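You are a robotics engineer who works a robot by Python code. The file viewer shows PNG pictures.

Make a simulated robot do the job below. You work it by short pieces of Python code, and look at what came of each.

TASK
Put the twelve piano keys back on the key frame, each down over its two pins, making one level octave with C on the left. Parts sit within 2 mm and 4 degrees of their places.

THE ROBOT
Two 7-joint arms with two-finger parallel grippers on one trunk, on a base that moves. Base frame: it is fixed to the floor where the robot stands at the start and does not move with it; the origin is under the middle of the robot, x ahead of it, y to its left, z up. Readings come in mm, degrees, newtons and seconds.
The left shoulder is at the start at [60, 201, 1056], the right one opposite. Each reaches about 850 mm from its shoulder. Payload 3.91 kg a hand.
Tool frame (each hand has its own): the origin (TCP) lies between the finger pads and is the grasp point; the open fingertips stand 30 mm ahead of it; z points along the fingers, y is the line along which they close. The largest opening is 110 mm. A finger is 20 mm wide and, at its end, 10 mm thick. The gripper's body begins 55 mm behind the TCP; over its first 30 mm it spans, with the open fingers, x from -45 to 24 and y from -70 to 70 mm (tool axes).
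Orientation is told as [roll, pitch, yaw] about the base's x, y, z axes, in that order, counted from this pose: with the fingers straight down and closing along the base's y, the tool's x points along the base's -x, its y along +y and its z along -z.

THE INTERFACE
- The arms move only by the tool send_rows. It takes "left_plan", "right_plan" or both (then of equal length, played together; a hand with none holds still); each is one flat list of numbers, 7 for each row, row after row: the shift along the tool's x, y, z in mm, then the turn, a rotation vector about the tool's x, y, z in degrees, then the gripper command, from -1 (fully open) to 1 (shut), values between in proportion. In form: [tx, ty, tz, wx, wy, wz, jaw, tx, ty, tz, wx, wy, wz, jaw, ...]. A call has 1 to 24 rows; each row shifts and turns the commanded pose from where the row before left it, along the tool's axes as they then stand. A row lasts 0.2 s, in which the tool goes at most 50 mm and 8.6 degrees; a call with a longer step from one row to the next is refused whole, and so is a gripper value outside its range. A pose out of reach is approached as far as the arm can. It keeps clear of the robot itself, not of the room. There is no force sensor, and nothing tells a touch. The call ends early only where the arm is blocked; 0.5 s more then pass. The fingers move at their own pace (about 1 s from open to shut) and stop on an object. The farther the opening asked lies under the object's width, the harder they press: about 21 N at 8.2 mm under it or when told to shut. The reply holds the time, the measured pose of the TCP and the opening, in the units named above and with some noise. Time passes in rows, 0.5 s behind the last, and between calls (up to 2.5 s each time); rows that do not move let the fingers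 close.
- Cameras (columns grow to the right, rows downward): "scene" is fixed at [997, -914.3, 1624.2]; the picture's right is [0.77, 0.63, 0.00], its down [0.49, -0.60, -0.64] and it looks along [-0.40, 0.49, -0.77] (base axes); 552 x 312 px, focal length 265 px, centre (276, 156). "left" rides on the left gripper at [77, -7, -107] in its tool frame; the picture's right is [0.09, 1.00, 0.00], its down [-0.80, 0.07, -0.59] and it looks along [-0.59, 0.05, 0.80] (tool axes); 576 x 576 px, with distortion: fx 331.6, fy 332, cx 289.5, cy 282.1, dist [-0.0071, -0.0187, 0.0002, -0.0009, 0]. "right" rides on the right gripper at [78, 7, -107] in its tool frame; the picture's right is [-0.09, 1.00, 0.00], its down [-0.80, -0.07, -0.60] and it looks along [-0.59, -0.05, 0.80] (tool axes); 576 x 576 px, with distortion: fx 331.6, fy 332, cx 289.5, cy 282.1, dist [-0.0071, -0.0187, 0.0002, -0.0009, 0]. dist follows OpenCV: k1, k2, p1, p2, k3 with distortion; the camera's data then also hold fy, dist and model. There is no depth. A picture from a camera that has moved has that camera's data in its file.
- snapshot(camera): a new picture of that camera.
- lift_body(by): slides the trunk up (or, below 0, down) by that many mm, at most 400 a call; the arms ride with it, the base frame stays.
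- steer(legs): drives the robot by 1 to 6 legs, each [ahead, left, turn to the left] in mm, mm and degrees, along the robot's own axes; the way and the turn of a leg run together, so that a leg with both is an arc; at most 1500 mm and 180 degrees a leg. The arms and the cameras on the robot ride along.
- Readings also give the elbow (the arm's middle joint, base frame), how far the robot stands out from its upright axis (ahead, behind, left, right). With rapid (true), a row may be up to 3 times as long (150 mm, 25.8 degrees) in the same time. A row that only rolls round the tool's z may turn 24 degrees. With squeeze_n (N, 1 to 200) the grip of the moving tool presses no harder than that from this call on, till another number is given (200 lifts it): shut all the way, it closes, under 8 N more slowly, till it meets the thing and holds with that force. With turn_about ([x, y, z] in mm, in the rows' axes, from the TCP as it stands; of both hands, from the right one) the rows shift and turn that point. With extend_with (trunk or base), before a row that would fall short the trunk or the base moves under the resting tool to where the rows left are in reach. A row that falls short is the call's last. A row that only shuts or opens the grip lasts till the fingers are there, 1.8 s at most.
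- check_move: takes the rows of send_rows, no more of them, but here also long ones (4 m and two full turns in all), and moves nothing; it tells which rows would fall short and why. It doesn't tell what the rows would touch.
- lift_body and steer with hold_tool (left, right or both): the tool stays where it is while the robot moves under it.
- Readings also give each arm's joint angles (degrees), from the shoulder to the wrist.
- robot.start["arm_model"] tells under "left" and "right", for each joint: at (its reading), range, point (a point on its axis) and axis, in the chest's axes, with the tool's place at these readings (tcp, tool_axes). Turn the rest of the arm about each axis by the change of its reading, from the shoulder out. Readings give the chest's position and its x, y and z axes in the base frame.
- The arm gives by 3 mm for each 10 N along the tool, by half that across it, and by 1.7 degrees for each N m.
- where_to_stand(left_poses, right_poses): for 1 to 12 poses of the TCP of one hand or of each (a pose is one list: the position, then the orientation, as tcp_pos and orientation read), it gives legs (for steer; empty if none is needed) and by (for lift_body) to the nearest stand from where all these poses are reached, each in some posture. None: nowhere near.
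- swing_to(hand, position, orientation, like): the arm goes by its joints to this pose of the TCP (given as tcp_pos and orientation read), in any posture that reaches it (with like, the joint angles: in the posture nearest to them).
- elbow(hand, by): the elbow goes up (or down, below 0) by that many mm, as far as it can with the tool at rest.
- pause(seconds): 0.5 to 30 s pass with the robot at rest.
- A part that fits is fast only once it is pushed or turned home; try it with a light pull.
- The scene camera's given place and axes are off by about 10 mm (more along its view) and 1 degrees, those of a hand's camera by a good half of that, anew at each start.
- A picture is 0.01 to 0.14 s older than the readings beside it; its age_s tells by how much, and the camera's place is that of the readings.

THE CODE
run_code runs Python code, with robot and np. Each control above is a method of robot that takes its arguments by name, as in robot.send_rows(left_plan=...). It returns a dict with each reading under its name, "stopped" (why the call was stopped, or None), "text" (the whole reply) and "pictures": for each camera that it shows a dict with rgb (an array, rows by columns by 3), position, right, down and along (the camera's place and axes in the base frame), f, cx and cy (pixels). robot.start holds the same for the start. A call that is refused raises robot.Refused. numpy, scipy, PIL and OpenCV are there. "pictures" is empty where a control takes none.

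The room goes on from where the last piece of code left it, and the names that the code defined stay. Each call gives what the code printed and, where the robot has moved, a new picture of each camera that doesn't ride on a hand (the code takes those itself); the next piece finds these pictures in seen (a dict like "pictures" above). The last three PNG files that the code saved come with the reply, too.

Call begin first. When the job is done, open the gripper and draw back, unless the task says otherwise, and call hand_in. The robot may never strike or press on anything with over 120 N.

Request:
begin()

```text
The code runs in /workdir/runs/start0.
time_s: 0.0
left_tcp_pos: [376.9, -1.4, 1111.1]
left_orientation: [-0.1, 0.1, 0.0]
left_gripper_width: 110.2
left_joint angles: [-44.5, 24.3, -4.1, 90.8, -13.7, 78.6, 44.8]
left_elbow: [159.8, 213.5, 1380.3]
right_tcp_pos: [314.5, -423.1, 1057.0]
right_orientation: [0.1, 0.2, 0.0]
right_gripper_width: 110.0
right_joint angles: [25.7, -2.8, -2.3, 105.3, -19.0, 68.8, -22.5]
right_elbow: [46.2, -309.4, 1377.4]
trunk travel left (down, up): [-500.0, 90.0]
robot x, y, heading: [-0.5, 0.0, 0.0]
stands out: [430.0, 287.0, 298.0, 493.0]
chest position: [1.2, -1.8, 1056.0]
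chest axes: [[1.0, 0.0, -0.0012], [0.0, 1.0, 0.0009], [0.0012, -0.0009, 1.0]]
at 0 s; pictures: scene
```

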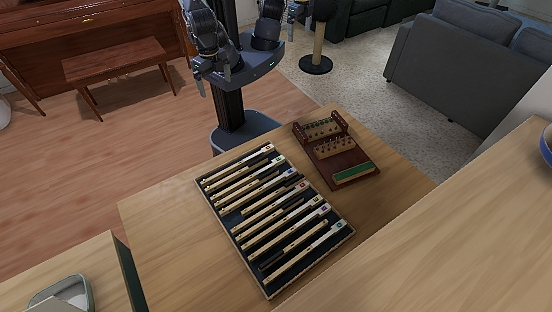

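```python
from PIL import Image
import json
print(robot.start.keys())
for k,v in robot.start.items():
    if k not in('pictures','text'): print(k, v)
def save(p,name,scale=1):
    im=Image.fromarray(p['rgb'].astype(np.uint8))
    if scale!=1: im=im.resize((int(im.width*scale),int(im.height*scale)),Image.LANCZOS)
    im.save(name)
r=robot.snapshot(camera='left'); print(r.keys()); pl=r['pictures']['left']; save(pl,'l.png')
print({k:v for k,v in pl.items() if k!='rgb'})
r=robot.snapshot(camera='right'); pr=r['pictures']['right']; save(pr,'r.png')
save(robot.start['pictures']['scene'],'s.png',3)
```

```text
dict_keys(['stopped', 'text', 'time_s', 'left_tcp_pos', 'left_orientation', 'left_gripper_width', 'left_joint angles', 'left_elbow', 'right_tcp_pos', 'right_orientation', 'right_gripper_width', 'right_joint angles', 'right_elbow', 'trunk travel left (down, up)', 'robot x, y, heading', 'stands out', 'chest position', 'chest axes', 'pictures', 'arm_model'])
stopped None
time_s 0.0
left_tcp_pos [376.9, -1.4, 1111.1]
left_orientation [-0.1, 0.1, 0.0]
left_gripper_width 110.2
left_joint angles [-44.5, 24.3, -4.1, 90.8, -13.7, 78.6, 44.8]
left_elbow [159.8, 213.5, 1380.3]
right_tcp_pos [314.5, -423.1, 1057.0]
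right_orientation [0.1, 0.2, 0.0]
right_gripper_width 110.0
right_joint angles [25.7, -2.8, -2.3, 105.3, -19.0, 68.8, -22.5]
right_elbow [46.2, -309.4, 1377.4]
trunk travel left (down, up) [-500.0, 90.0]
robot x, y, heading [-0.5, 0.0, 0.0]
stands out [430.0, 287.0, 298.0, 493.0]
chest position [1.2, -1.8, 1056.0]
chest axes [[1.0, 0.0, -0.0012], [0.0, 1.0, 0.0009], [0.0012, -0.0009, 1.0]]
arm_model {'left': {'at': [-44.48, 24.3, -4.15, 90.76, -13.68, 78.6, 44.82], 'range': [[-129.0, 129.0], [-84.0, 118.0], [-147.0, 147.0], [2.0, 152.0], [-164.0, 164.0], [-115.0, 115.0], [-172.0, 172.0]], 'point': [[58.9, 147.0, -151.0], [58.8, 202.3, 0.1], [88.4, 206.6, 97.0], [157.7, 216.7, 323.0], [227.1, 147.7, 303.4], [374.7, 1.0, 261.8], [374.7, 0.9, 191.8]], 'axis': [[-0.0011, 0.3437, 0.9391], [0.7009, 0.6701, -0.2444], [-0.2926, -0.0425, -0.9553], [0.652, 0.7219, -0.2318], [-0.6956, 0.6912, 0.1961], [0.7049, 0.7093, 0.0001], [-0.0011, 0.0009, 1.0]], 'slides': [False, False, False, False, False, False, False], 'tcp': [374.9, 0.8, 56.8], 'tool_axes': [[-1.0, 0.0, -0.0011], [0.0, 1.0, -0.0009], [0.0011, -0.0009, -1.0]]}, 'right': {'at': [25.74, -2.76, -2.34, 105.3, -19.03, 68.82, -22.5], 'range': [[-129.0, 129.0], [-84.0, 118.0], [-147.0, 147.0], [2.0, 152.0], [-164.0, 164.0], [-115.0, 115.0], [-172.0, 172.0]], 'point': [[58.9, -145.4, -150.8], [58.8, -200.5, 0.5], [54.2, -233.2, 96.4], [43.7, -309.3, 320.1], [129.8, -345.0, 284.2], [312.6, -420.7, 207.8], [312.7, -420.8, 137.8]], 'axis': [[0.0011, 0.3421, -0.9397], [0.4339, 0.8464, 0.3087], [-0.0446, -0.322, 0.9457], [0.4702, 0.8284, 0.3042], [0.8619, -0.357, -0.36], [0.3827, 0.9239, 0.0], [0.0013, -0.0005, -1.0]], 'slides': [False, False, False, False, False, False, False], 'tcp': [312.9, -420.8, 2.8], 'tool_axes': [[-1.0, 0.0, -0.0013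], [0.0, 1.0, -0.0005], [0.0013, -0.0005, -1.0]]}}
dict_keys(['stopped', 'text', 'taken', 'pictures'])
{'position': array([ 299.6,   -7.5, 1216.8]), 'right': array([-8.710e-02,  9.962e-01,  5.000e-04]), 'down': array([0.801 , 0.0698, 0.5947]), 'along': array([ 0.5923,  0.0521, -0.804 ]), 'f': 331.6, 'cx': 289.5, 'cy': 282.1, 'fy': 332.0, 'dist': array([-0.0071, -0.0187,  0.0002, -0.0009,  0.    ]), 'model': 'radial', 'age_s': 0.034}
at 0 s; pictures: l.png, r.png, s.png
```

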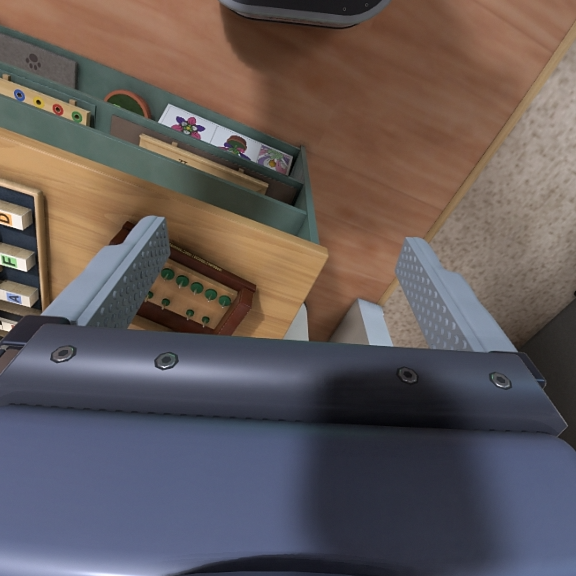

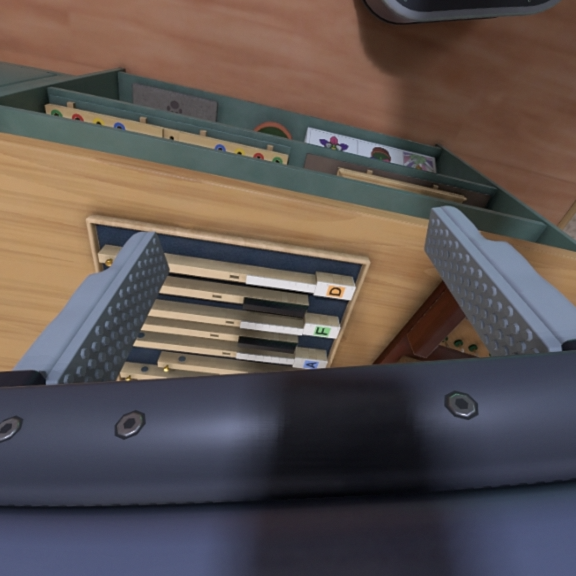

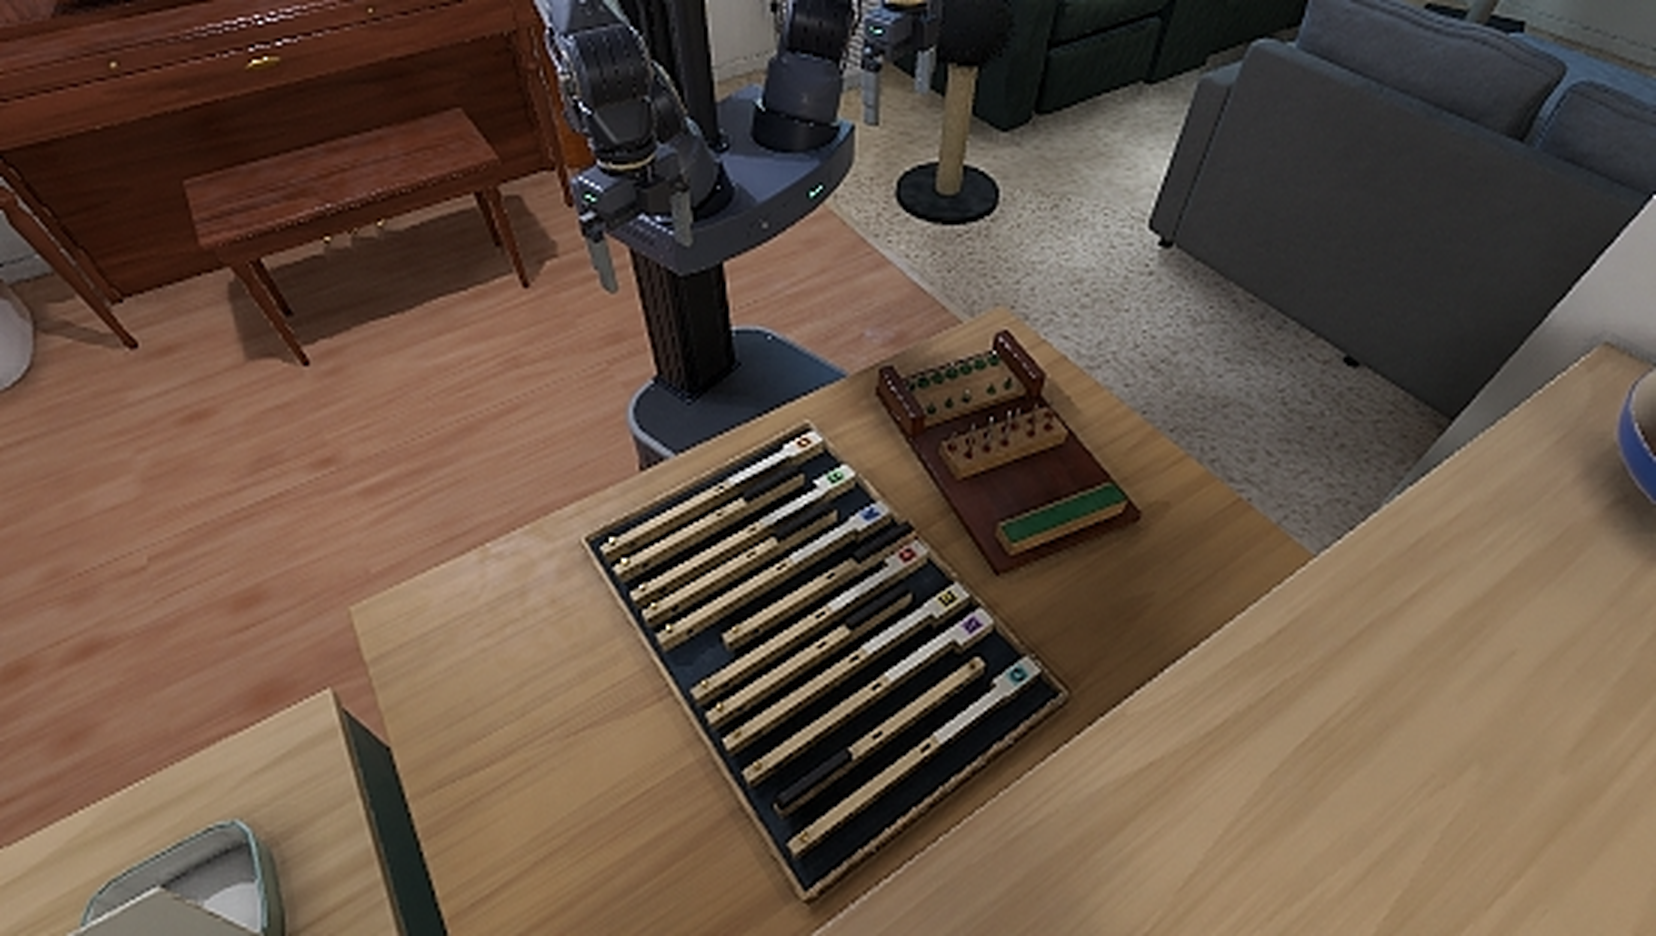

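```python
import cv2, time
from scipy.spatial.transform import Rotation as Rot
R0=np.diag([-1.,1,-1])
def ori2R(o): return Rot.from_euler('xyz',o,degrees=True).as_matrix()@R0
def R2ori(R): return Rot.from_matrix(R@R0.T).as_euler('xyz',degrees=True)
def camR(p): return np.array([p['right'],p['down'],p['along']]).T
def Kd(p):
    K=np.array([[p['f'],0,p['cx']],[0,p.get('fy',p['f']),p['cy']],[0,0,1.]])
    d=np.array(p.get('dist',np.zeros(5)),float)
    return K,d
def ray(p,uv):
    K,d=Kd(p)
    x=cv2.undistortPoints(np.array(uv,float).reshape(-1,1,2),K,d).reshape(-1,2)
    v=np.c_[x,np.ones(len(x))]@camR(p).T
    v/=np.linalg.norm(v,axis=1)[:,None]
    return v if np.ndim(uv)>1 else v[0]
def proj(p,X):
    K,d=Kd(p)
    Xc=(np.array(X,float).reshape(-1,3)-np.array(p['position']))@camR(p)
    uv=cv2.projectPoints(Xc,np.zeros(3),np.zeros(3),K,d)[0].reshape(-1,2)
    return uv if np.ndim(X)>1 else uv[0]
def tri(obs):
    A=np.zeros((3,3));b=np.zeros(3)
    for p,uv in obs:
        v=ray(p,uv);M=np.eye(3)-np.outer(v,v);A+=M;b+=M@np.array(p['position'])
    X=np.linalg.solve(A,b)
    return X,[np.round(proj(p,X)-uv,1) for p,uv in obs]
def onz(p,uv,z):
    v=ray(p,uv);o=np.array(p['position'])
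    t=(z-o[2])/v[...,2]
    return o+v*np.asarray(t)[...,None]
ps=robot.start['pictures']['scene']
np.set_printoptions(suppress=True,precision=2,linewidth=160)
print(tri([(ps,(811/3,424/3)),(pr,(369,260))]))
print(tri([(ps,(583/3,540/3)),(pr,(87,217))]))
print(tri([(ps,(1000/3,307/3)),(pl,(328,249))]))
print(tri([(ps,(803/3,441/3)),(pr,(336,291)),(pl,(3,217))]))
```

```text
(array([ 487.64, -329.2 ,  783.03]), [array([ 0.3, -0.2]), array([-1.1, -0.5])])
(array([ 393.23, -674.08,  789.82]), [array([-1.2,  0. ]), array([3.8, 1.5])])
(array([556.09,  74.59, 775.78]), [array([ 0., -0.]), array([-0.1, -0.1])])
(array([ 518.91, -377.16,  809.79]), [array([ 1.2, -0.1]), array([-1.1,  1.1]), array([-2.2, -3.5])])
at 0 s; pictures: none, as the robot has not moved
```

```python
def plan(p,z,xr,yr,s=1.0,name=None,grid=50):
    # image: up=+x, left=+y
    xs=np.arange(xr[1],xr[0],-1/s); ys=np.arange(yr[1],yr[0],-1/s)
    Y,X=np.meshgrid(ys,xs)
    P=np.c_[X.ravel(),Y.ravel(),np.full(X.size,z)]
    Xc=(P-np.array(p['position']))@camR(p)
    K,d=Kd(p)
    x=Xc[:,0]/Xc[:,2];y=Xc[:,1]/Xc[:,2];r2=x*x+y*y
    f=1+d[0]*r2+d[1]*r2*r2
    u=K[0,0]*(x*f+2*d[2]*x*y+d[3]*(r2+2*x*x))+K[0,2];v=K[1,1]*(y*f+d[2]*(r2+2*y*y)+2*d[3]*x*y)+K[1,2]
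    bad=(Xc[:,2]<1)|(r2>2.5);u[bad]=-10
    im=cv2.remap(p['rgb'].astype(np.uint8),u.reshape(X.shape).astype(np.float32),v.reshape(X.shape).astype(np.float32),cv2.INTER_CUBIC)
    im=np.ascontiguousarray(im)
    if grid:
        for gx in np.arange(np.ceil(xr[0]/grid)*grid,xr[1],grid):
            r=int((xr[1]-gx)*s); cv2.line(im,(0,r),(12,r),(255,255,0),1); cv2.putText(im,str(int(gx)),(14,r+4),0,0.4,(255,255,0),1)
        for gy in np.arange(np.ceil(yr[0]/grid)*grid,yr[1],grid):
            c=int((yr[1]-gy)*s); cv2.line(im,(c,0),(c,12),(255,255,0),1); cv2.putText(im,str(int(gy)),(c-14,24),0,0.4,(255,255,0),1)
    if name: Image.fromarray(im).save(name)
    return im
_=plan(ps,795,(250,1150),(-1000,200),1.0,'plan.png',100)
```

```text
at 0 s; pictures: plan.png
```

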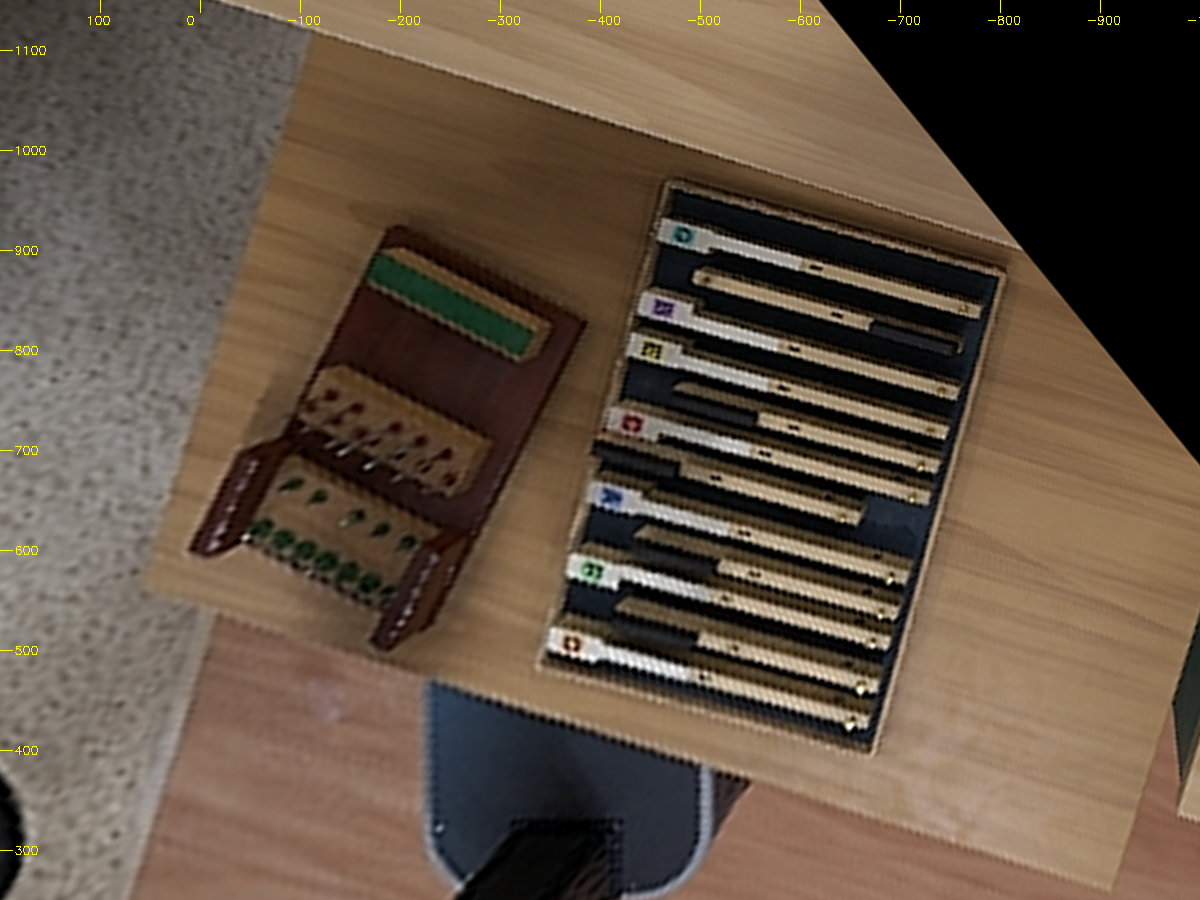

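```python
print(tri([(pl,(305,148)),(pr,(440,147))]))
print(tri([(pl,(312,240)),(pr,(574,245))]))
print(tri([(pl,(303,185)),(pr,(497,188))]))
print(onz(pl,(300,25),200),onz(pl,(300,25),300), onz(pr,(440,22),200))
print(tri([(pl,(344,8)),(pr,(524,3))]))
print(onz(pr,(120,70),400),onz(pr,(120,70),500))
print(robot.start['text'])
```

```text
(array([596.95,  78.03, -27.71]), [array([ 0.9, -5. ]), array([-0.8,  5.1])])
(array([583.58,  62.67, 667.53]), [array([ 1.7, -8.9]), array([-1.3,  9.3])])
(array([577.77,  53.98, 403.65]), [array([ 1.2, -6.4]), array([-1.2,  6.6])])
[268.9   16.41 200.  ] [271.92  14.06 300.  ] [228.13 -62.27 200.  ]
(array([213.9 , 116.49, 220.22]), [array([ 1.4, -7.1]), array([-2.,  7.])])
[ 253.89 -749.6   400.  ] [ 251.65 -705.79  500.  ]
time_s: 0.0
left_tcp_pos: [376.9, -1.4, 1111.1]
left_orientation: [-0.1, 0.1, 0.0]
left_gripper_width: 110.2
left_joint angles: [-44.5, 24.3, -4.1, 90.8, -13.7, 78.6, 44.8]
left_elbow: [159.8, 213.5, 1380.3]
right_tcp_pos: [314.5, -423.1, 1057.0]
right_orientation: [0.1, 0.2, 0.0]
right_gripper_width: 110.0
right_joint angles: [25.7, -2.8, -2.3, 105.3, -19.0, 68.8, -22.5]
right_elbow: [46.2, -309.4, 1377.4]
trunk travel left (down, up): [-500.0, 90.0]
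robot x, y, heading: [-0.5, 0.0, 0.0]
stands out: [430.0, 287.0, 298.0, 493.0]
chest position: [1.2, -1.8, 1056.0]
chest axes: [[1.0, 0.0, -0.0012], [0.0, 1.0, 0.0009], [0.0012, -0.0009, 1.0]]
at 0 s; pictures: none, as the robot has not moved
```

```python
S={'last':robot.start}
JAW={'left':-1.,'right':-1.}
def w2j(w): return float(np.clip(1-2*w/110.,-1,1))
def upd(r):
    if 'left_tcp_pos' in r: S['last']=r
    if r.get('stopped'): print('STOPPED:',r['stopped'])
    return r
def pose(h,r=None):
    r=r or S['last']
    return np.array(r[h+'_tcp_pos'],float),ori2R(r[h+'_orientation'])
CMD={h:pose(h) for h in('left','right')}
def resync(h=None):
    for k in ([h] if h else ['left','right']): CMD[k]=pose(k)
def mkrows(p0,R0_,p1,R1,jaw,step=40,astep=7.5,n=None):
    rv=Rot.from_matrix(R0_.T@R1).as_rotvec()
    if n is None: n=max(1,int(np.ceil(max(np.linalg.norm(p1-p0)/step,np.degrees(np.linalg.norm(rv))/astep))))
    rows=[];Rc=R0_
    dR=Rot.from_rotvec(rv/n).as_matrix()
    for i in range(n):
        rows.append(list(Rc.T@(p1-p0)/n)+list(np.degrees(rv/n))+[jaw]);Rc=Rc@dR
    return rows
def send(h,rows,**kw):
    r=None
    for i in range(0,len(rows),24):
        r=upd(robot.send_rows(**{h+'_plan':[float(x) for row in rows[i:i+24] for x in row]},**kw))
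        if r['stopped']: break
    return r
def go(h,p=None,o=None,w=None,step=40,astep=7.5,R=None,quiet=False,**kw):
    p0,Ra=CMD[h]
    p=p0 if p is None else np.array(p,float)
    R1=R if R is not None else (Ra if o is None else ori2R(o))
    if w is not None: JAW[h]=w2j(w)
    r=send(h,mkrows(p0,Ra,p,R1,JAW[h],step,astep),**kw)
    CMD[h]=(p,R1)
    pm,Rm=pose(h)
    if r['stopped']: resync(h); print(r['text'])
    if not quiet: print(h,'at',pm,r[h+'_orientation'],'err',pm-p,np.degrees(Rot.from_matrix(Rm@R1.T).as_rotvec()),'w',r[h+'_gripper_width'],'t',r['time_s'])
    return r
def snap(h,name=None,scale=1):
    r=robot.snapshot(camera=h);p=r['pictures'][h]
    if name: save(p,name,scale)
    return p
r=go('left',[340,0,1200],[0,-50,0])
print(r['text']); print(r['pictures'].keys())
pl2=snap('left','l.png')
print(robot.snapshot(camera='left')['taken'])
```

```text
left at [ 338.3    4.  1199.9] [-0.2, -49.9, 0.2] err [-1.7  4.  -0.1] [-0.13  0.1   0.05] w 110.2 t 2.5
time_s: 2.5
left_tcp_pos: [338.3, 4.0, 1199.9]
left_orientation: [-0.2, -49.9, 0.2]
left_gripper_width: 110.2
left_joint angles: [-66.7, 4.9, 0.0, 112.8, -58.3, 68.2, 83.7]
left_elbow: [73.3, 293.2, 1380.8]
right_tcp_pos: [314.1, -423.1, 1057.2]
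right_orientation: [0.1, 0.2, 0.0]
right_gripper_width: 110.0
right_joint angles: [25.7, -2.7, -2.4, 105.2, -19.0, 68.9, -22.5]
right_elbow: [44.9, -309.5, 1374.4]
left joints allow a turn about the tool's z of: [250.0, -90.0]
trunk travel left (down, up): [-500.0, 90.0]
robot x, y, heading: [-0.5, 0.0, 0.0]
stands out: [368.0, 287.0, 360.0, 493.0]
chest position: [0.8, -1.6, 1056.0]
chest axes: [[1.0, 0.0, -0.0007], [0.0, 1.0, 0.0006], [0.0007, -0.0006, 1.0]]
dict_keys([])
at 2 s; pictures: scene, l.png
```

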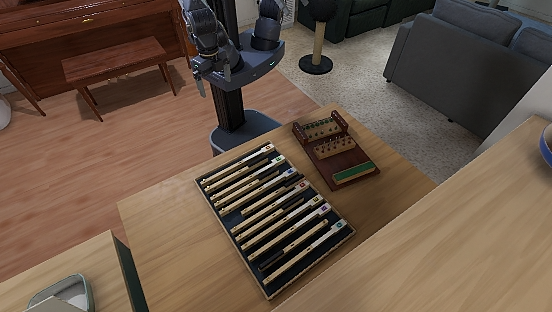

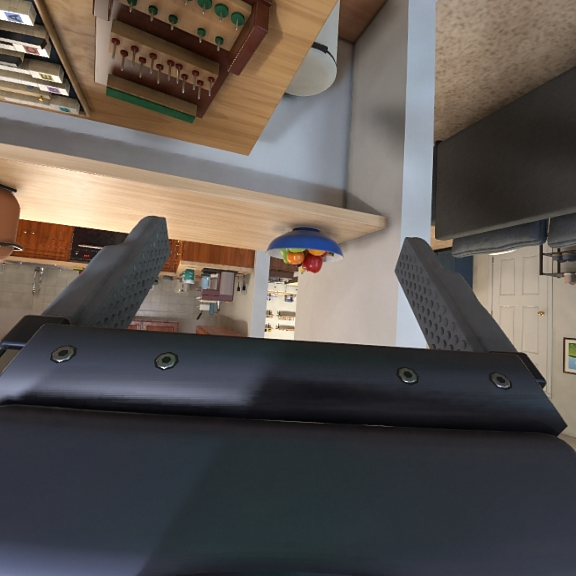

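```python
X,e=tri([(ps,(1600/3,343/3)),(pl2,(385,217))]);print(X,e)
zc=X[2]
print(onz(ps,(815/3,933/3),zc),onz(ps,(1312/3,553/3),zc))
print(onz(pl2,(0,157),zc),onz(pl2,(200,187),zc))
print(onz(pl2,(249,155),775),onz(pl2,(0,101),775))
n=np.array([0.958,-0.286,0])
for q in [X,onz(ps,(815/3,933/3),zc),onz(pl2,(249,155),775),onz(pl2,(0,101),775),[900,-620,0]]: print(np.dot(q,n))
```

```text
[1286.62  363.75  902.15] [array([-1.3,  1.3]), array([0.7, 1.7])]
[ 915.73 -831.47  902.15] [1101.09 -214.98  902.15]
[1020.16 -690.73  902.15] [1127.9  -223.32  902.15]
[1177.96  -99.39  775.  ] [ 988.55 -686.61  775.  ]
1128.5547783122418
1115.073996547975
1156.912777635447
1143.4045311104103
1039.52
at 2 s; pictures: none, as the robot has not moved
```

```python
far=[885,-610,800,0,0,-106]; near=[478,-500,800,0,0,-106]; fr1=[700,-120,830,0,0,-27]; fr2=[640,-250,830,0,0,-27]
for ps_ in ([far],[near],[fr1,fr2],[far,near,fr1,fr2],[far,fr1,fr2]):
    for h in ('right','left'):
        try:
            r=robot.where_to_stand(**{h+'_poses':ps_}); print(h,len(ps_),r['text'])
        except Exception as e: print('ex',e)
```

```text
right 1 legs: None
by: None
left 1 legs: None
by: None
right 1 legs: []
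by: 0.0
left 1 legs: [[150.0, -225.0, 0.0], [0.0, 0.0, -15.0]]
by: 0.0
right 2 legs: [[150.0, 0.0, 0.0]]
by: 0.0
left 2 legs: [[150.0, -150.0, 0.0]]
by: 0.0
right 4 legs: None
by: None
left 4 legs: None
by: None
right 3 legs: None
by: None
left 3 legs: None
by: None
at 2 s; pictures: scene
```

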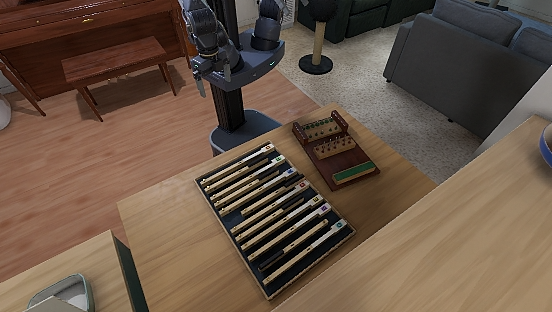

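```python
r=go('left',[480,0,1150],[0,20,0])
pl3=snap('left','l.png',1.5)
r=go('right',[480,-423,1100],[0,15,-10])
pr3=snap('right','r.png',1.5)
print(r['text'])
```

```text
left at [ 480.1    1.4 1150. ] [0.1, 19.8, -0.1] err [0.1 1.4 0. ] [ 0.09 -0.2  -0.13] w 110.2 t 4.9
right at [ 479.1 -423.3 1101. ] [-0.1, 15.0, -9.7] err [-0.9 -0.3  1. ] [-0.1   0.02  0.33] w 110.0 t 7.0
time_s: 7.0
left_tcp_pos: [480.4, 1.6, 1150.5]
left_orientation: [0.1, 19.8, -0.1]
left_gripper_width: 110.2
left_joint angles: [-31.9, 48.5, -3.5, 45.4, -4.7, 113.0, 31.6]
left_elbow: [275.1, 151.9, 1313.6]
right_tcp_pos: [479.1, -423.3, 1101.0]
right_orientation: [-0.1, 15.0, -9.7]
right_gripper_width: 110.0
right_joint angles: [15.9, 31.2, 0.6, 55.0, -21.2, 103.2, -6.0]
right_elbow: [227.3, -344.9, 1312.9]
right joints allow a turn about the tool's z of: [190.0, -180.0]
trunk travel left (down, up): [-500.0, 90.0]
robot x, y, heading: [-0.5, 0.0, 0.0]
stands out: [610.0, 287.0, 296.0, 496.0]
chest position: [2.5, -1.9, 1055.7]
chest axes: [[1.0, 0.0001, -0.0023], [-0.0001, 1.0, 0.001], [0.0023, -0.001, 1.0]]
at 7 s; pictures: scene, l.png, r.png
```

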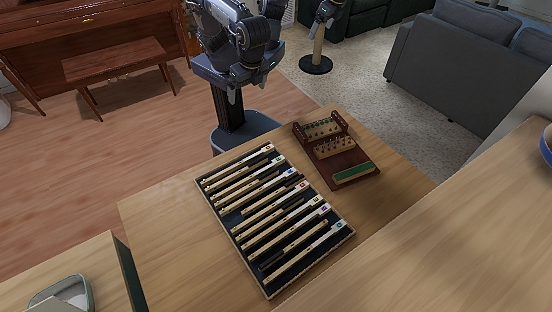

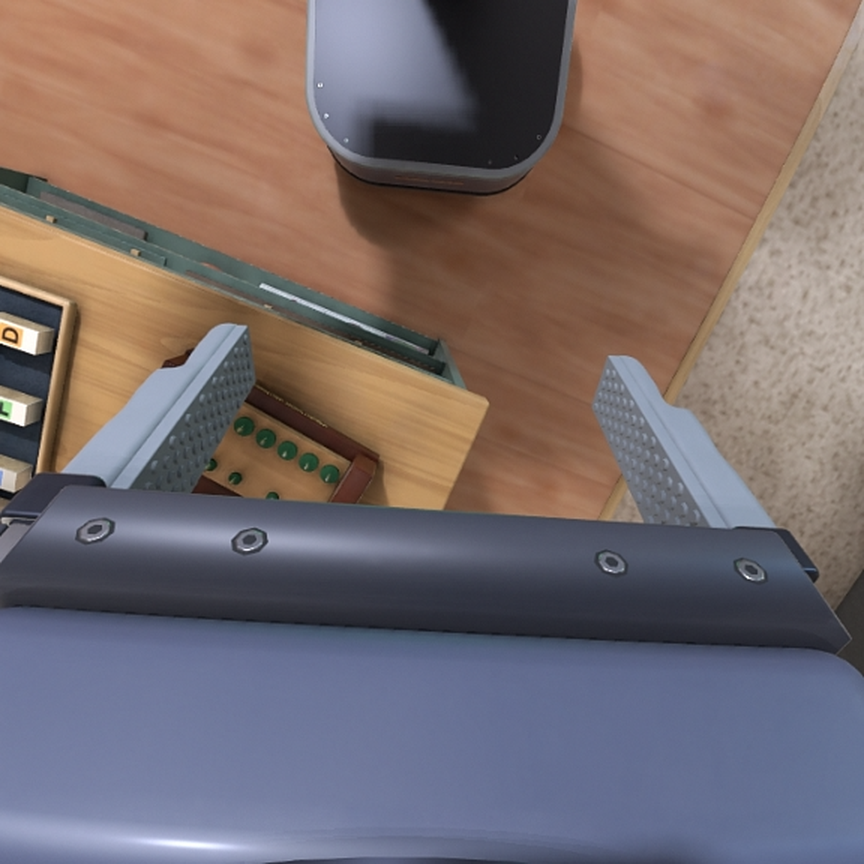

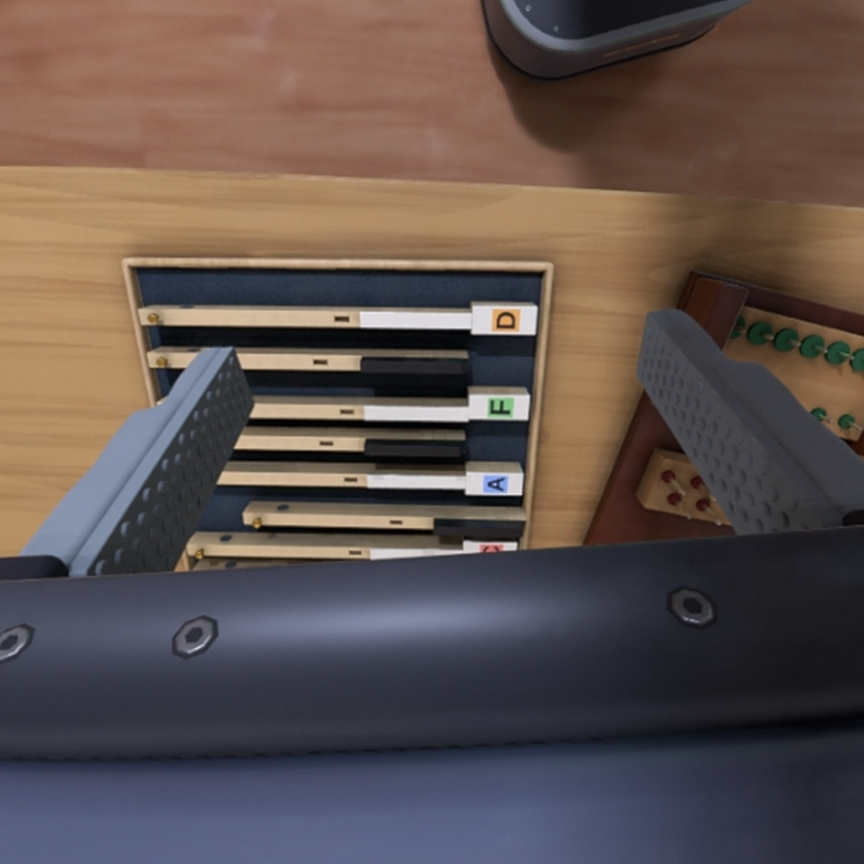

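```python
s=1.5
print('shelf',tri([(pl,(305,148)),(pl3,(444/s,338/s))]))
print('tablecorner',tri([(pl,(328,249)),(pl3,(489/s,400/s))]))
print('rivet',tri([(pl,(344,8)),(pl3,(516/s,158/s))]))
for z in (250,300): print(z,onz(pl3,np.array([(307,40),(574,20),(430,172),(330,145),(550,148)])/s,z))
print('tray',tri([(pr,(369,260)),(pr3,(552/s,263/s))]),tri([(pr,(87,217)),(pr3,(123/s,259/s))]))
print('D',tri([(pr,(336,291)),(pr3,(506/s,320/s))]))
print('F',tri([(pr,(323,331)),(pr3,(500/s,407/s))]))
print('edge',onz(pr3,np.array([(0,166),(863,207)])/s,775))
AM=robot.start['arm_model']
def fk(h,q,pts=False):
    m=AM[h];T=np.eye(4);P=[]
    for i in range(7):
        a=np.array(m['axis'][i]);a/=np.linalg.norm(a);pt=np.array(m['point'][i])
        P.append(T[:3,:3]@pt+T[:3,3])
        Rm=Rot.from_rotvec(a*np.radians(q[i]-m['at'][i])).as_matrix()
        Ti=np.eye(4);Ti[:3,:3]=Rm;Ti[:3,3]=pt-Rm@pt;T=T@Ti
    p=T[:3,:3]@np.array(m['tcp'])+T[:3,3];Rm=T[:3,:3]@np.array(m['tool_axes']).T
    return (p,Rm,np.array(P)) if pts else (p,Rm)
def chest(r=None):
    r=r or S['last']; return np.array(r['chest position']),np.array(r['chest axes']).T
for h in ('left','right'):
    p,Rm,P=fk(h,S['last'][h+'_joint angles'],True);c,Rc=chest()
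    print(h,c+Rc@p,R2ori(Rc@Rm),S['last'][h+'_tcp_pos'])
    q=list(S['last'][h+'_joint angles']);q[3]=2
    p,Rm,P=fk(h,q,True);print(np.linalg.norm(P[5]-P[1]))
```

```text
shelf (array([582.36,  66.95,  98.15]), [array([-0.4, -0.1]), array([ 0.3, -0. ])])
tablecorner (array([564.73,  78.4 , 761.17]), [array([0.6, 0. ]), array([-0.6, -0. ])])
rivet (array([246.25, 115.58, 398.04]), [array([10.7,  5.1]), array([-8.9, -3.5])])
250 [[  64.   -228.3   250.  ]
 [ -12.19  237.76  250.  ]
 [ 258.23    3.54  250.  ]
 [ 228.78 -183.38  250.  ]
 [ 197.14  223.58  250.  ]]
300 [[  82.4  -217.43  300.  ]
 [   9.92  225.9   300.  ]
 [ 267.15    3.1   300.  ]
 [ 239.15 -174.71  300.  ]
 [ 209.05  212.41  300.  ]]
tray (array([ 483.57, -328.36,  790.74]), [array([ 0.8, -0.1]), array([-0.7,  0.2])]) (array([ 388.32, -673.44,  796.14]), [array([0., 0.]), array([-0., -0.])])
D (array([ 516.07, -375.62,  811.24]), [array([ 0.1, -0. ]), array([-0.,  0.])])
F (array([ 589.2 , -395.74,  811.82]), [array([-0.3,  0. ]), array([ 0.4, -0.1])])
edge [[ 287.73 -756.37  775.  ]
 [ 504.34  -63.67  775.  ]]
left [ 478.79    0.99 1151.25] [ 0.04 19.67 -0.03] [480.4, 1.6, 1150.5]
649.9412561462784
right [ 477.87 -422.29 1103.52] [-0.04 14.98 -9.93] [479.1, -423.3, 1101.0]
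649.8247390760527
at 7 s; pictures: none, as the robot has not moved
```

```python
go('left',[400,100,1120],[0,0,0]); go('right',[380,-280,1100],[0,0,0])
r=upd(robot.steer(legs=[[0,0,-17.4],[200,-80,0]])); resync(); print(r['text'])
pl=snap('left','l.png',1.5); pr=snap('right','r.png',1.5)
```

```text
left at [ 400.6  101.2 1120. ] [-0.1, 0.2, 0.0] err [0.6 1.2 0. ] [-0.1  0.2  0. ] w 110.2 t 8.8
right at [ 380.8 -279.1 1099.6] [-0.4, -0.2, 0.2] err [ 0.8  0.9 -0.4] [-0.4 -0.2  0.2] w 110.0 t 10.7
time_s: 13.7
left_tcp_pos: [580.9, -158.0, 1120.9]
left_orientation: [0.3, 0.0, -17.3]
left_gripper_width: 110.2
left_joint angles: [-34.0, 16.0, -6.3, 93.9, -16.5, 80.3, 32.1]
left_elbow: [377.1, 77.2, 1379.1]
right_tcp_pos: [449.8, -515.2, 1101.1]
right_orientation: [-0.2, -0.2, -17.1]
right_gripper_width: 110.0
right_joint angles: [4.9, 2.8, 7.8, 101.3, -21.2, 77.6, 7.7]
right_elbow: [145.2, -459.1, 1374.1]
trunk travel left (down, up): [-500.0, 90.0]
robot x, y, heading: [164.7, -135.2, -17.0]
stands out: [451.0, 287.0, 334.0, 384.0]
chest position: [170.0, -136.6, 1055.3]
chest axes: [[0.9547, -0.2976, -0.0017], [0.2976, 0.9547, 0.0005], [0.0015, -0.001, 1.0]]
at 14 s; pictures: scene, l.png, r.png
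```

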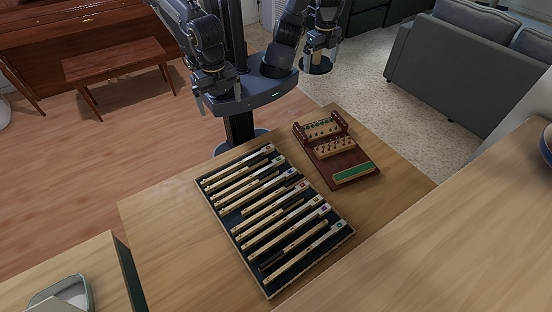

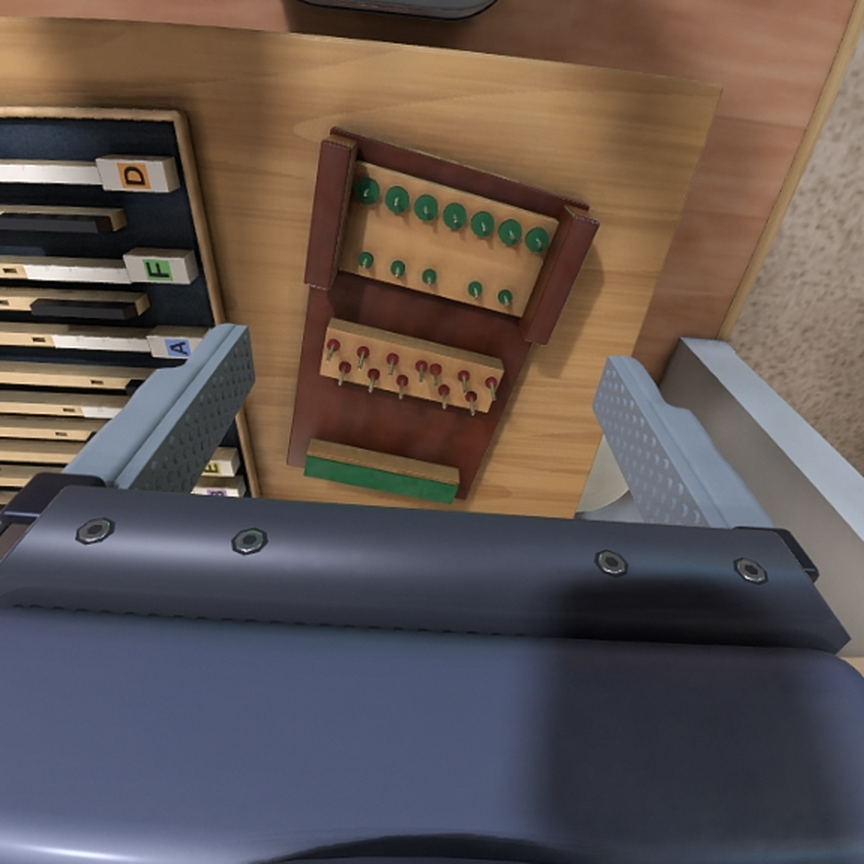

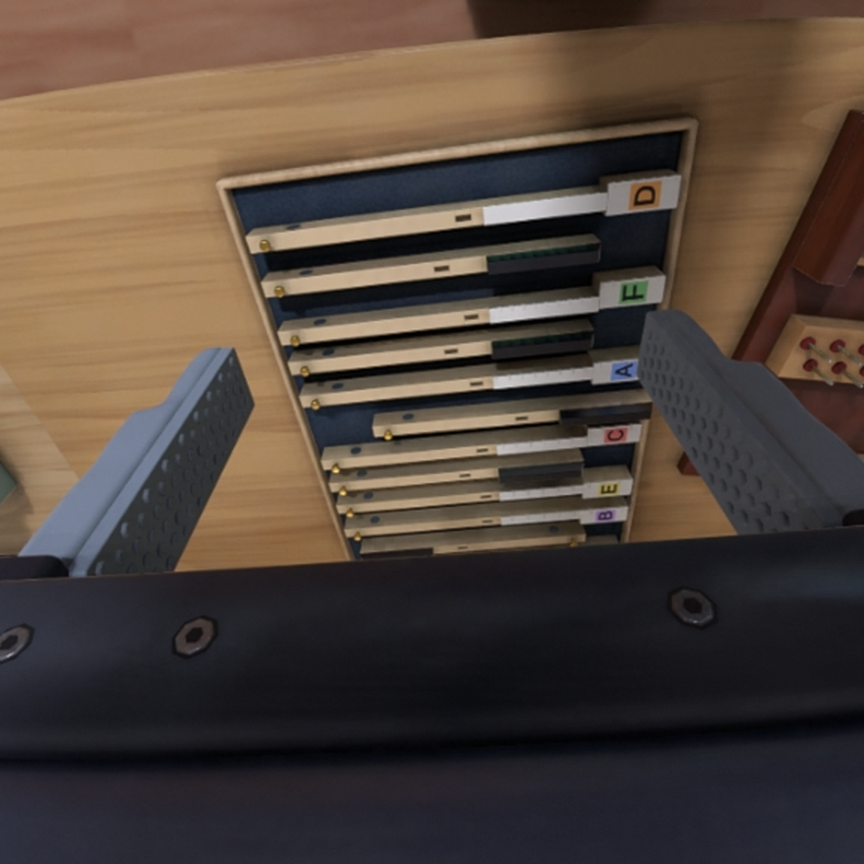

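```python
A=[];B=[];C=[]
for i in range(6):
    r=upd(robot.pause(seconds=0.5))
    A.append(list(r['right_tcp_pos'])+list(r['right_orientation'])+[r['right_gripper_width']]); C.append(list(r['right_joint angles'])+list(r['robot x, y, heading'])+list(r['chest position']))
    p=snap('right');B.append(list(p['position'])+list(p['along']*57.3)+list(p['right']*57.3))
    p=snap('right');B.append(list(p['position'])+list(p['along']*57.3)+list(p['right']*57.3))
print(np.array(A));print(np.array(B));print(np.array(C))
print(robot.snapshot(camera='right')['text'], robot.snapshot(camera='right')['taken'])
```

```text
[[ 449.1 -513.9 1100.2   -0.2   -0.2  -17.1  110. ]
 [ 449.  -513.8 1100.2   -0.2   -0.2  -17.1  110. ]
 [ 449.  -513.8 1100.2   -0.2   -0.2  -17.1  110. ]
 [ 449.  -513.8 1100.2   -0.2   -0.2  -17.1  110. ]
 [ 449.  -513.8 1100.2   -0.2   -0.2  -17.1  110. ]
 [ 449.  -513.8 1100.2   -0.2   -0.2  -17.1  110. ]]
[[ 376.2  -483.9  1206.1    31.58  -13.18  -45.96   21.68   53.04   -0.32]
 [ 376.2  -483.9  1206.1    31.58  -13.18  -45.96   21.68   53.04   -0.32]
 [ 376.2  -483.8  1206.1    31.57  -13.17  -45.97   21.68   53.04   -0.31]
 [ 376.2  -483.8  1206.1    31.57  -13.17  -45.97   21.68   53.04   -0.31]
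 [ 376.1  -483.8  1206.1    31.58  -13.18  -45.96   21.68   53.04   -0.31]
 [ 376.1  -483.8  1206.1    31.58  -13.18  -45.96   21.68   53.04   -0.31]
 [ 376.2  -483.9  1206.1    31.57  -13.18  -45.96   21.68   53.04   -0.32]
 [ 376.2  -483.9  1206.1    31.57  -13.18  -45.96   21.68   53.04   -0.32]
 [ 376.2  -483.9  1206.1    31.57  -13.18  -45.96   21.68   53.04   -0.32]
 [ 376.2  -483.9  1206.1    31.57  -13.18  -45.96   21.68   53.04   -0.32]
 [ 376.2  -483.9  1206.1    31.57  -13.17  -45.96   21.68   53.04   -0.31]
 [ 376.2  -483.9  1206.1    31.57  -13.17  -45.96   21.68   53.04   -0.31]]
[[   4.9    2.7    7.8  101.4  -21.2   77.6    7.7  164.7 -135.1  -17.   169.6 -136.3 1055.3]
 [   4.9    2.7    7.8  101.4  -21.2   77.6    7.7  164.6 -135.1  -17.   169.5 -136.3 1055.3]
 [   4.9    2.7    7.8  101.4  -21.2   77.6    7.7  164.6 -135.1  -17.   169.5 -136.3 1055.3]
 [   4.9    2.7    7.8  101.4  -21.2   77.6    7.7  164.6 -135.1  -17.   169.5 -136.3 1055.3]
 [   4.9    2.7    7.8  101.4  -21.2   77.6    7.7  164.6 -135.1  -17.   169.5 -136.3 1055.3]
 [   4.9    2.7    7.8  101.4  -21.2   77.6    7.7  164.6 -135.1  -17.   169.5 -136.3 1055.3]]
taken
at 17 s; pictures: scene
```

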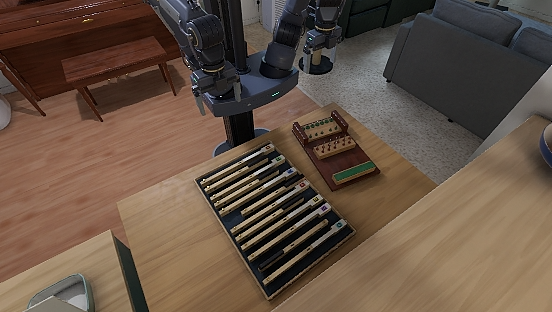

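```python
resync()
MN={}
for h in('left','right'):
    p=snap(h);t,Rm=pose(h)
    MN[h]=(Rm.T@(p['position']-t),Rm.T@camR(p)); print(h,MN[h][0],np.round(MN[h][1].T,4))
def lookpose(h,Q,d,o,uv=(288,200)):
    Rm=ori2R(o);t,Rc=MN[h]
    v=Rc@np.array([(uv[0]-289.5)/331.6,(uv[1]-282.1)/332,1]);v/=np.linalg.norm(v)
    return np.array(Q)-Rm@(t+v*d)
def chk(h,p,o):
    rows=mkrows(*CMD[h],np.array(p,float),ori2R(o),JAW[h],step=100,astep=20)
    return robot.check_move(**{h+'_plan':[float(x) for row in rows for x in row]})
go('left',[480,200,1120],[0,0,-17])
Q=[680,-185,810]
VR=[([0,0,-27],300),([0,20,-27],290),([0,-20,-27],260),([20,0,-27],290),([-20,0,-27],290),([0,0,-70],280),([0,0,-115],280),([0,0,15],280),([0,0,55],280),([0,0,-27],230)]
for o,d in VR:
    p=lookpose('right',Q,d,o);print(o,p,chk('right',p,o)['text'][:300])
```

```text
left [  79.68   -7.66 -106.88] [[ 0.09  1.    0.  ]
 [-0.8   0.07 -0.59]
 [-0.59  0.05  0.8 ]]
right [  78.     6.8 -106.2] [[-0.09  1.    0.  ]
 [-0.8  -0.07 -0.59]
 [-0.59 -0.05  0.8 ]]
left at [ 482.4  196.8 1119.2] [-0.1, -0.1, -17.0] err [ 2.4 -3.2 -0.8] [-0.12 -0.07 -0.  ] w 110.2 t 19.9
[0, 0, -27] [ 650.01 -163.64  980.86] every row is in reach
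[0, 20, -27] [ 704.23 -191.72  973.02] every row is in reach
[0, -20, -27] [ 623.19 -151.8   928.6 ] every row is in reach
[20, 0, -27] [ 627.99 -215.25  963.59] every row is in reach
[-20, 0, -27] [ 678.18 -116.75  960.16] every row is in reach
[0, 0, -70] [ 674.48 -156.37  962.39] every row is in reach
[0, 0, -115] [ 696.34 -160.85  962.39] every row is in reach
[0, 0, 15] [ 651.   -188.    962.39] every row is in reach
[0, 0, 55] [ 659.71 -205.94  962.39] every row is in reach
[0, 0, -27] [ 672.51 -178.3   916.21] every row is in reach
at 20 s; pictures: scene
```

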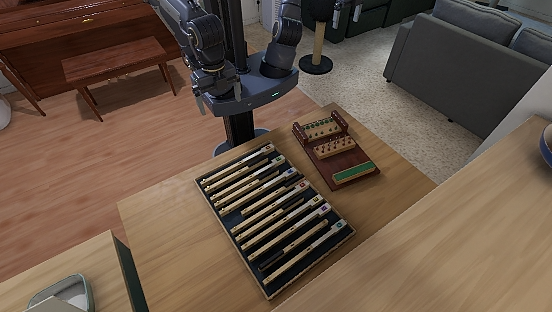

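```python
LOG=[]
def shot(h,name=None,scale=1,wait=0.5):
    r=upd(robot.pause(seconds=wait)) if wait else S['last']
    p=snap(h,name,scale)
    p['h']=h;p['tcp']=pose(h);p['cmd']=CMD[h];p['r']={k:v for k,v in r.items() if k not in('pictures','text')}
    p['id']=len(LOG);LOG.append(p)
    return p
def mosaic(ims,name,cols=3):
    ims=[i['rgb'] if isinstance(i,dict) else i for i in ims]
    H=max(i.shape[0] for i in ims);W=max(i.shape[1] for i in ims)
    rows=int(np.ceil(len(ims)/cols));M=np.zeros((rows*H,cols*W,3),np.uint8)
    for k,i in enumerate(ims): M[k//cols*H:k//cols*H+i.shape[0],k%cols*W:k%cols*W+i.shape[1]]=i
    Image.fromarray(M).save(name)
go('right',[600,-250,1050],[0,0,-27])
VRs=[]
for o,d in VR[:-1]:
    go('right',lookpose('right',Q,d,o),o)
    p=shot('right');VRs.append(p);t,Rm=p['tcp']
    print('   mount',Rm.T@(p['position']-t),np.degrees(Rot.from_matrix(MN['right'][1].T@Rm.T@camR(p)).as_rotvec()))
mosaic([p['rgb'][:400] for p in VRs],'m.png')
```

```text
right at [ 599.7 -250.4 1047.7] [-0.3, -0.2, -27.2] err [-0.3 -0.4 -2.3] [-0.36 -0.04 -0.2 ] w 110.0 t 22.7
right at [ 652.1 -165.2  978.7] [-0.2, -0.1, -27.2] err [ 2.09 -1.56 -2.16] [-0.22  0.   -0.2 ] w 110.0 t 24.0
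   mount [  78.17    9.14 -107.45] [0.06 0.05 0.02]
right at [ 704.1 -193.5  970.7] [-0.2, 20.2, -27.1] err [-0.13 -1.78 -2.32] [-0.08  0.26 -0.03] w 110.0 t 25.5
   mount [  77.88    6.66 -106.99] [-0.09  0.29  0.06]
right at [ 623.  -153.6  927.9] [-0.2, -20.1, -27.1] err [-0.19 -1.8  -0.7 ] [-0.21 -0.   -0.17] w 110.0 t 27.6
   mount [  78.06    7.17 -107.84] [0.04 0.09 0.14]
right at [ 627.8 -216.6  963.1] [20.0, -0.2, -27.3] err [-0.19 -1.35 -0.49] [-0.09 -0.18 -0.3 ] w 110.0 t 29.3
   mount [  77.55    8.36 -107.62] [-0.17  0.11  0.07]
right at [ 678.3 -119.7  959.4] [-20.0, 0.0, -27.3] err [ 0.12 -2.95 -0.76] [ 0.  -0.  -0.3] w 110.0 t 31.4
   mount [  78.56    9.27 -107.7 ] [0.03 0.14 0.05]
right at [ 675.7 -157.8  961.6] [-0.4, -0.1, -70.3] err [ 1.22 -1.43 -0.79] [-0.23  0.34 -0.3 ] w 110.0 t 33.9
   mount [  77.93    6.34 -106.78] [-0.08  0.25  0.04]
right at [ 697.4 -163.2  961. ] [0.0, -0.4, -115.1] err [ 1.06 -2.35 -1.39] [-0.36  0.17 -0.1 ] w 110.0 t 36.0
   mount [  78.8     7.34 -107.03] [ 0.09  0.25 -0.07]
right at [ 652.4 -190.4  962.1] [-0.3, 0.3, 15.1] err [ 1.4  -2.4  -0.29] [-0.37  0.21  0.1 ] w 110.0 t 40.4
   mount [  78.13    8.64 -108.07] [0.03 0.18 0.01]
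right at [ 660.4 -207.8  962.1] [-0.1, 0.2, 54.8] err [ 0.69 -1.86 -0.29] [-0.22  0.03 -0.2 ] w 110.0 t 42.7
   mount [  77.56    7.77 -106.64] [ 0.08  0.09 -0.08]
at 43 s; pictures: scene, m.png
```

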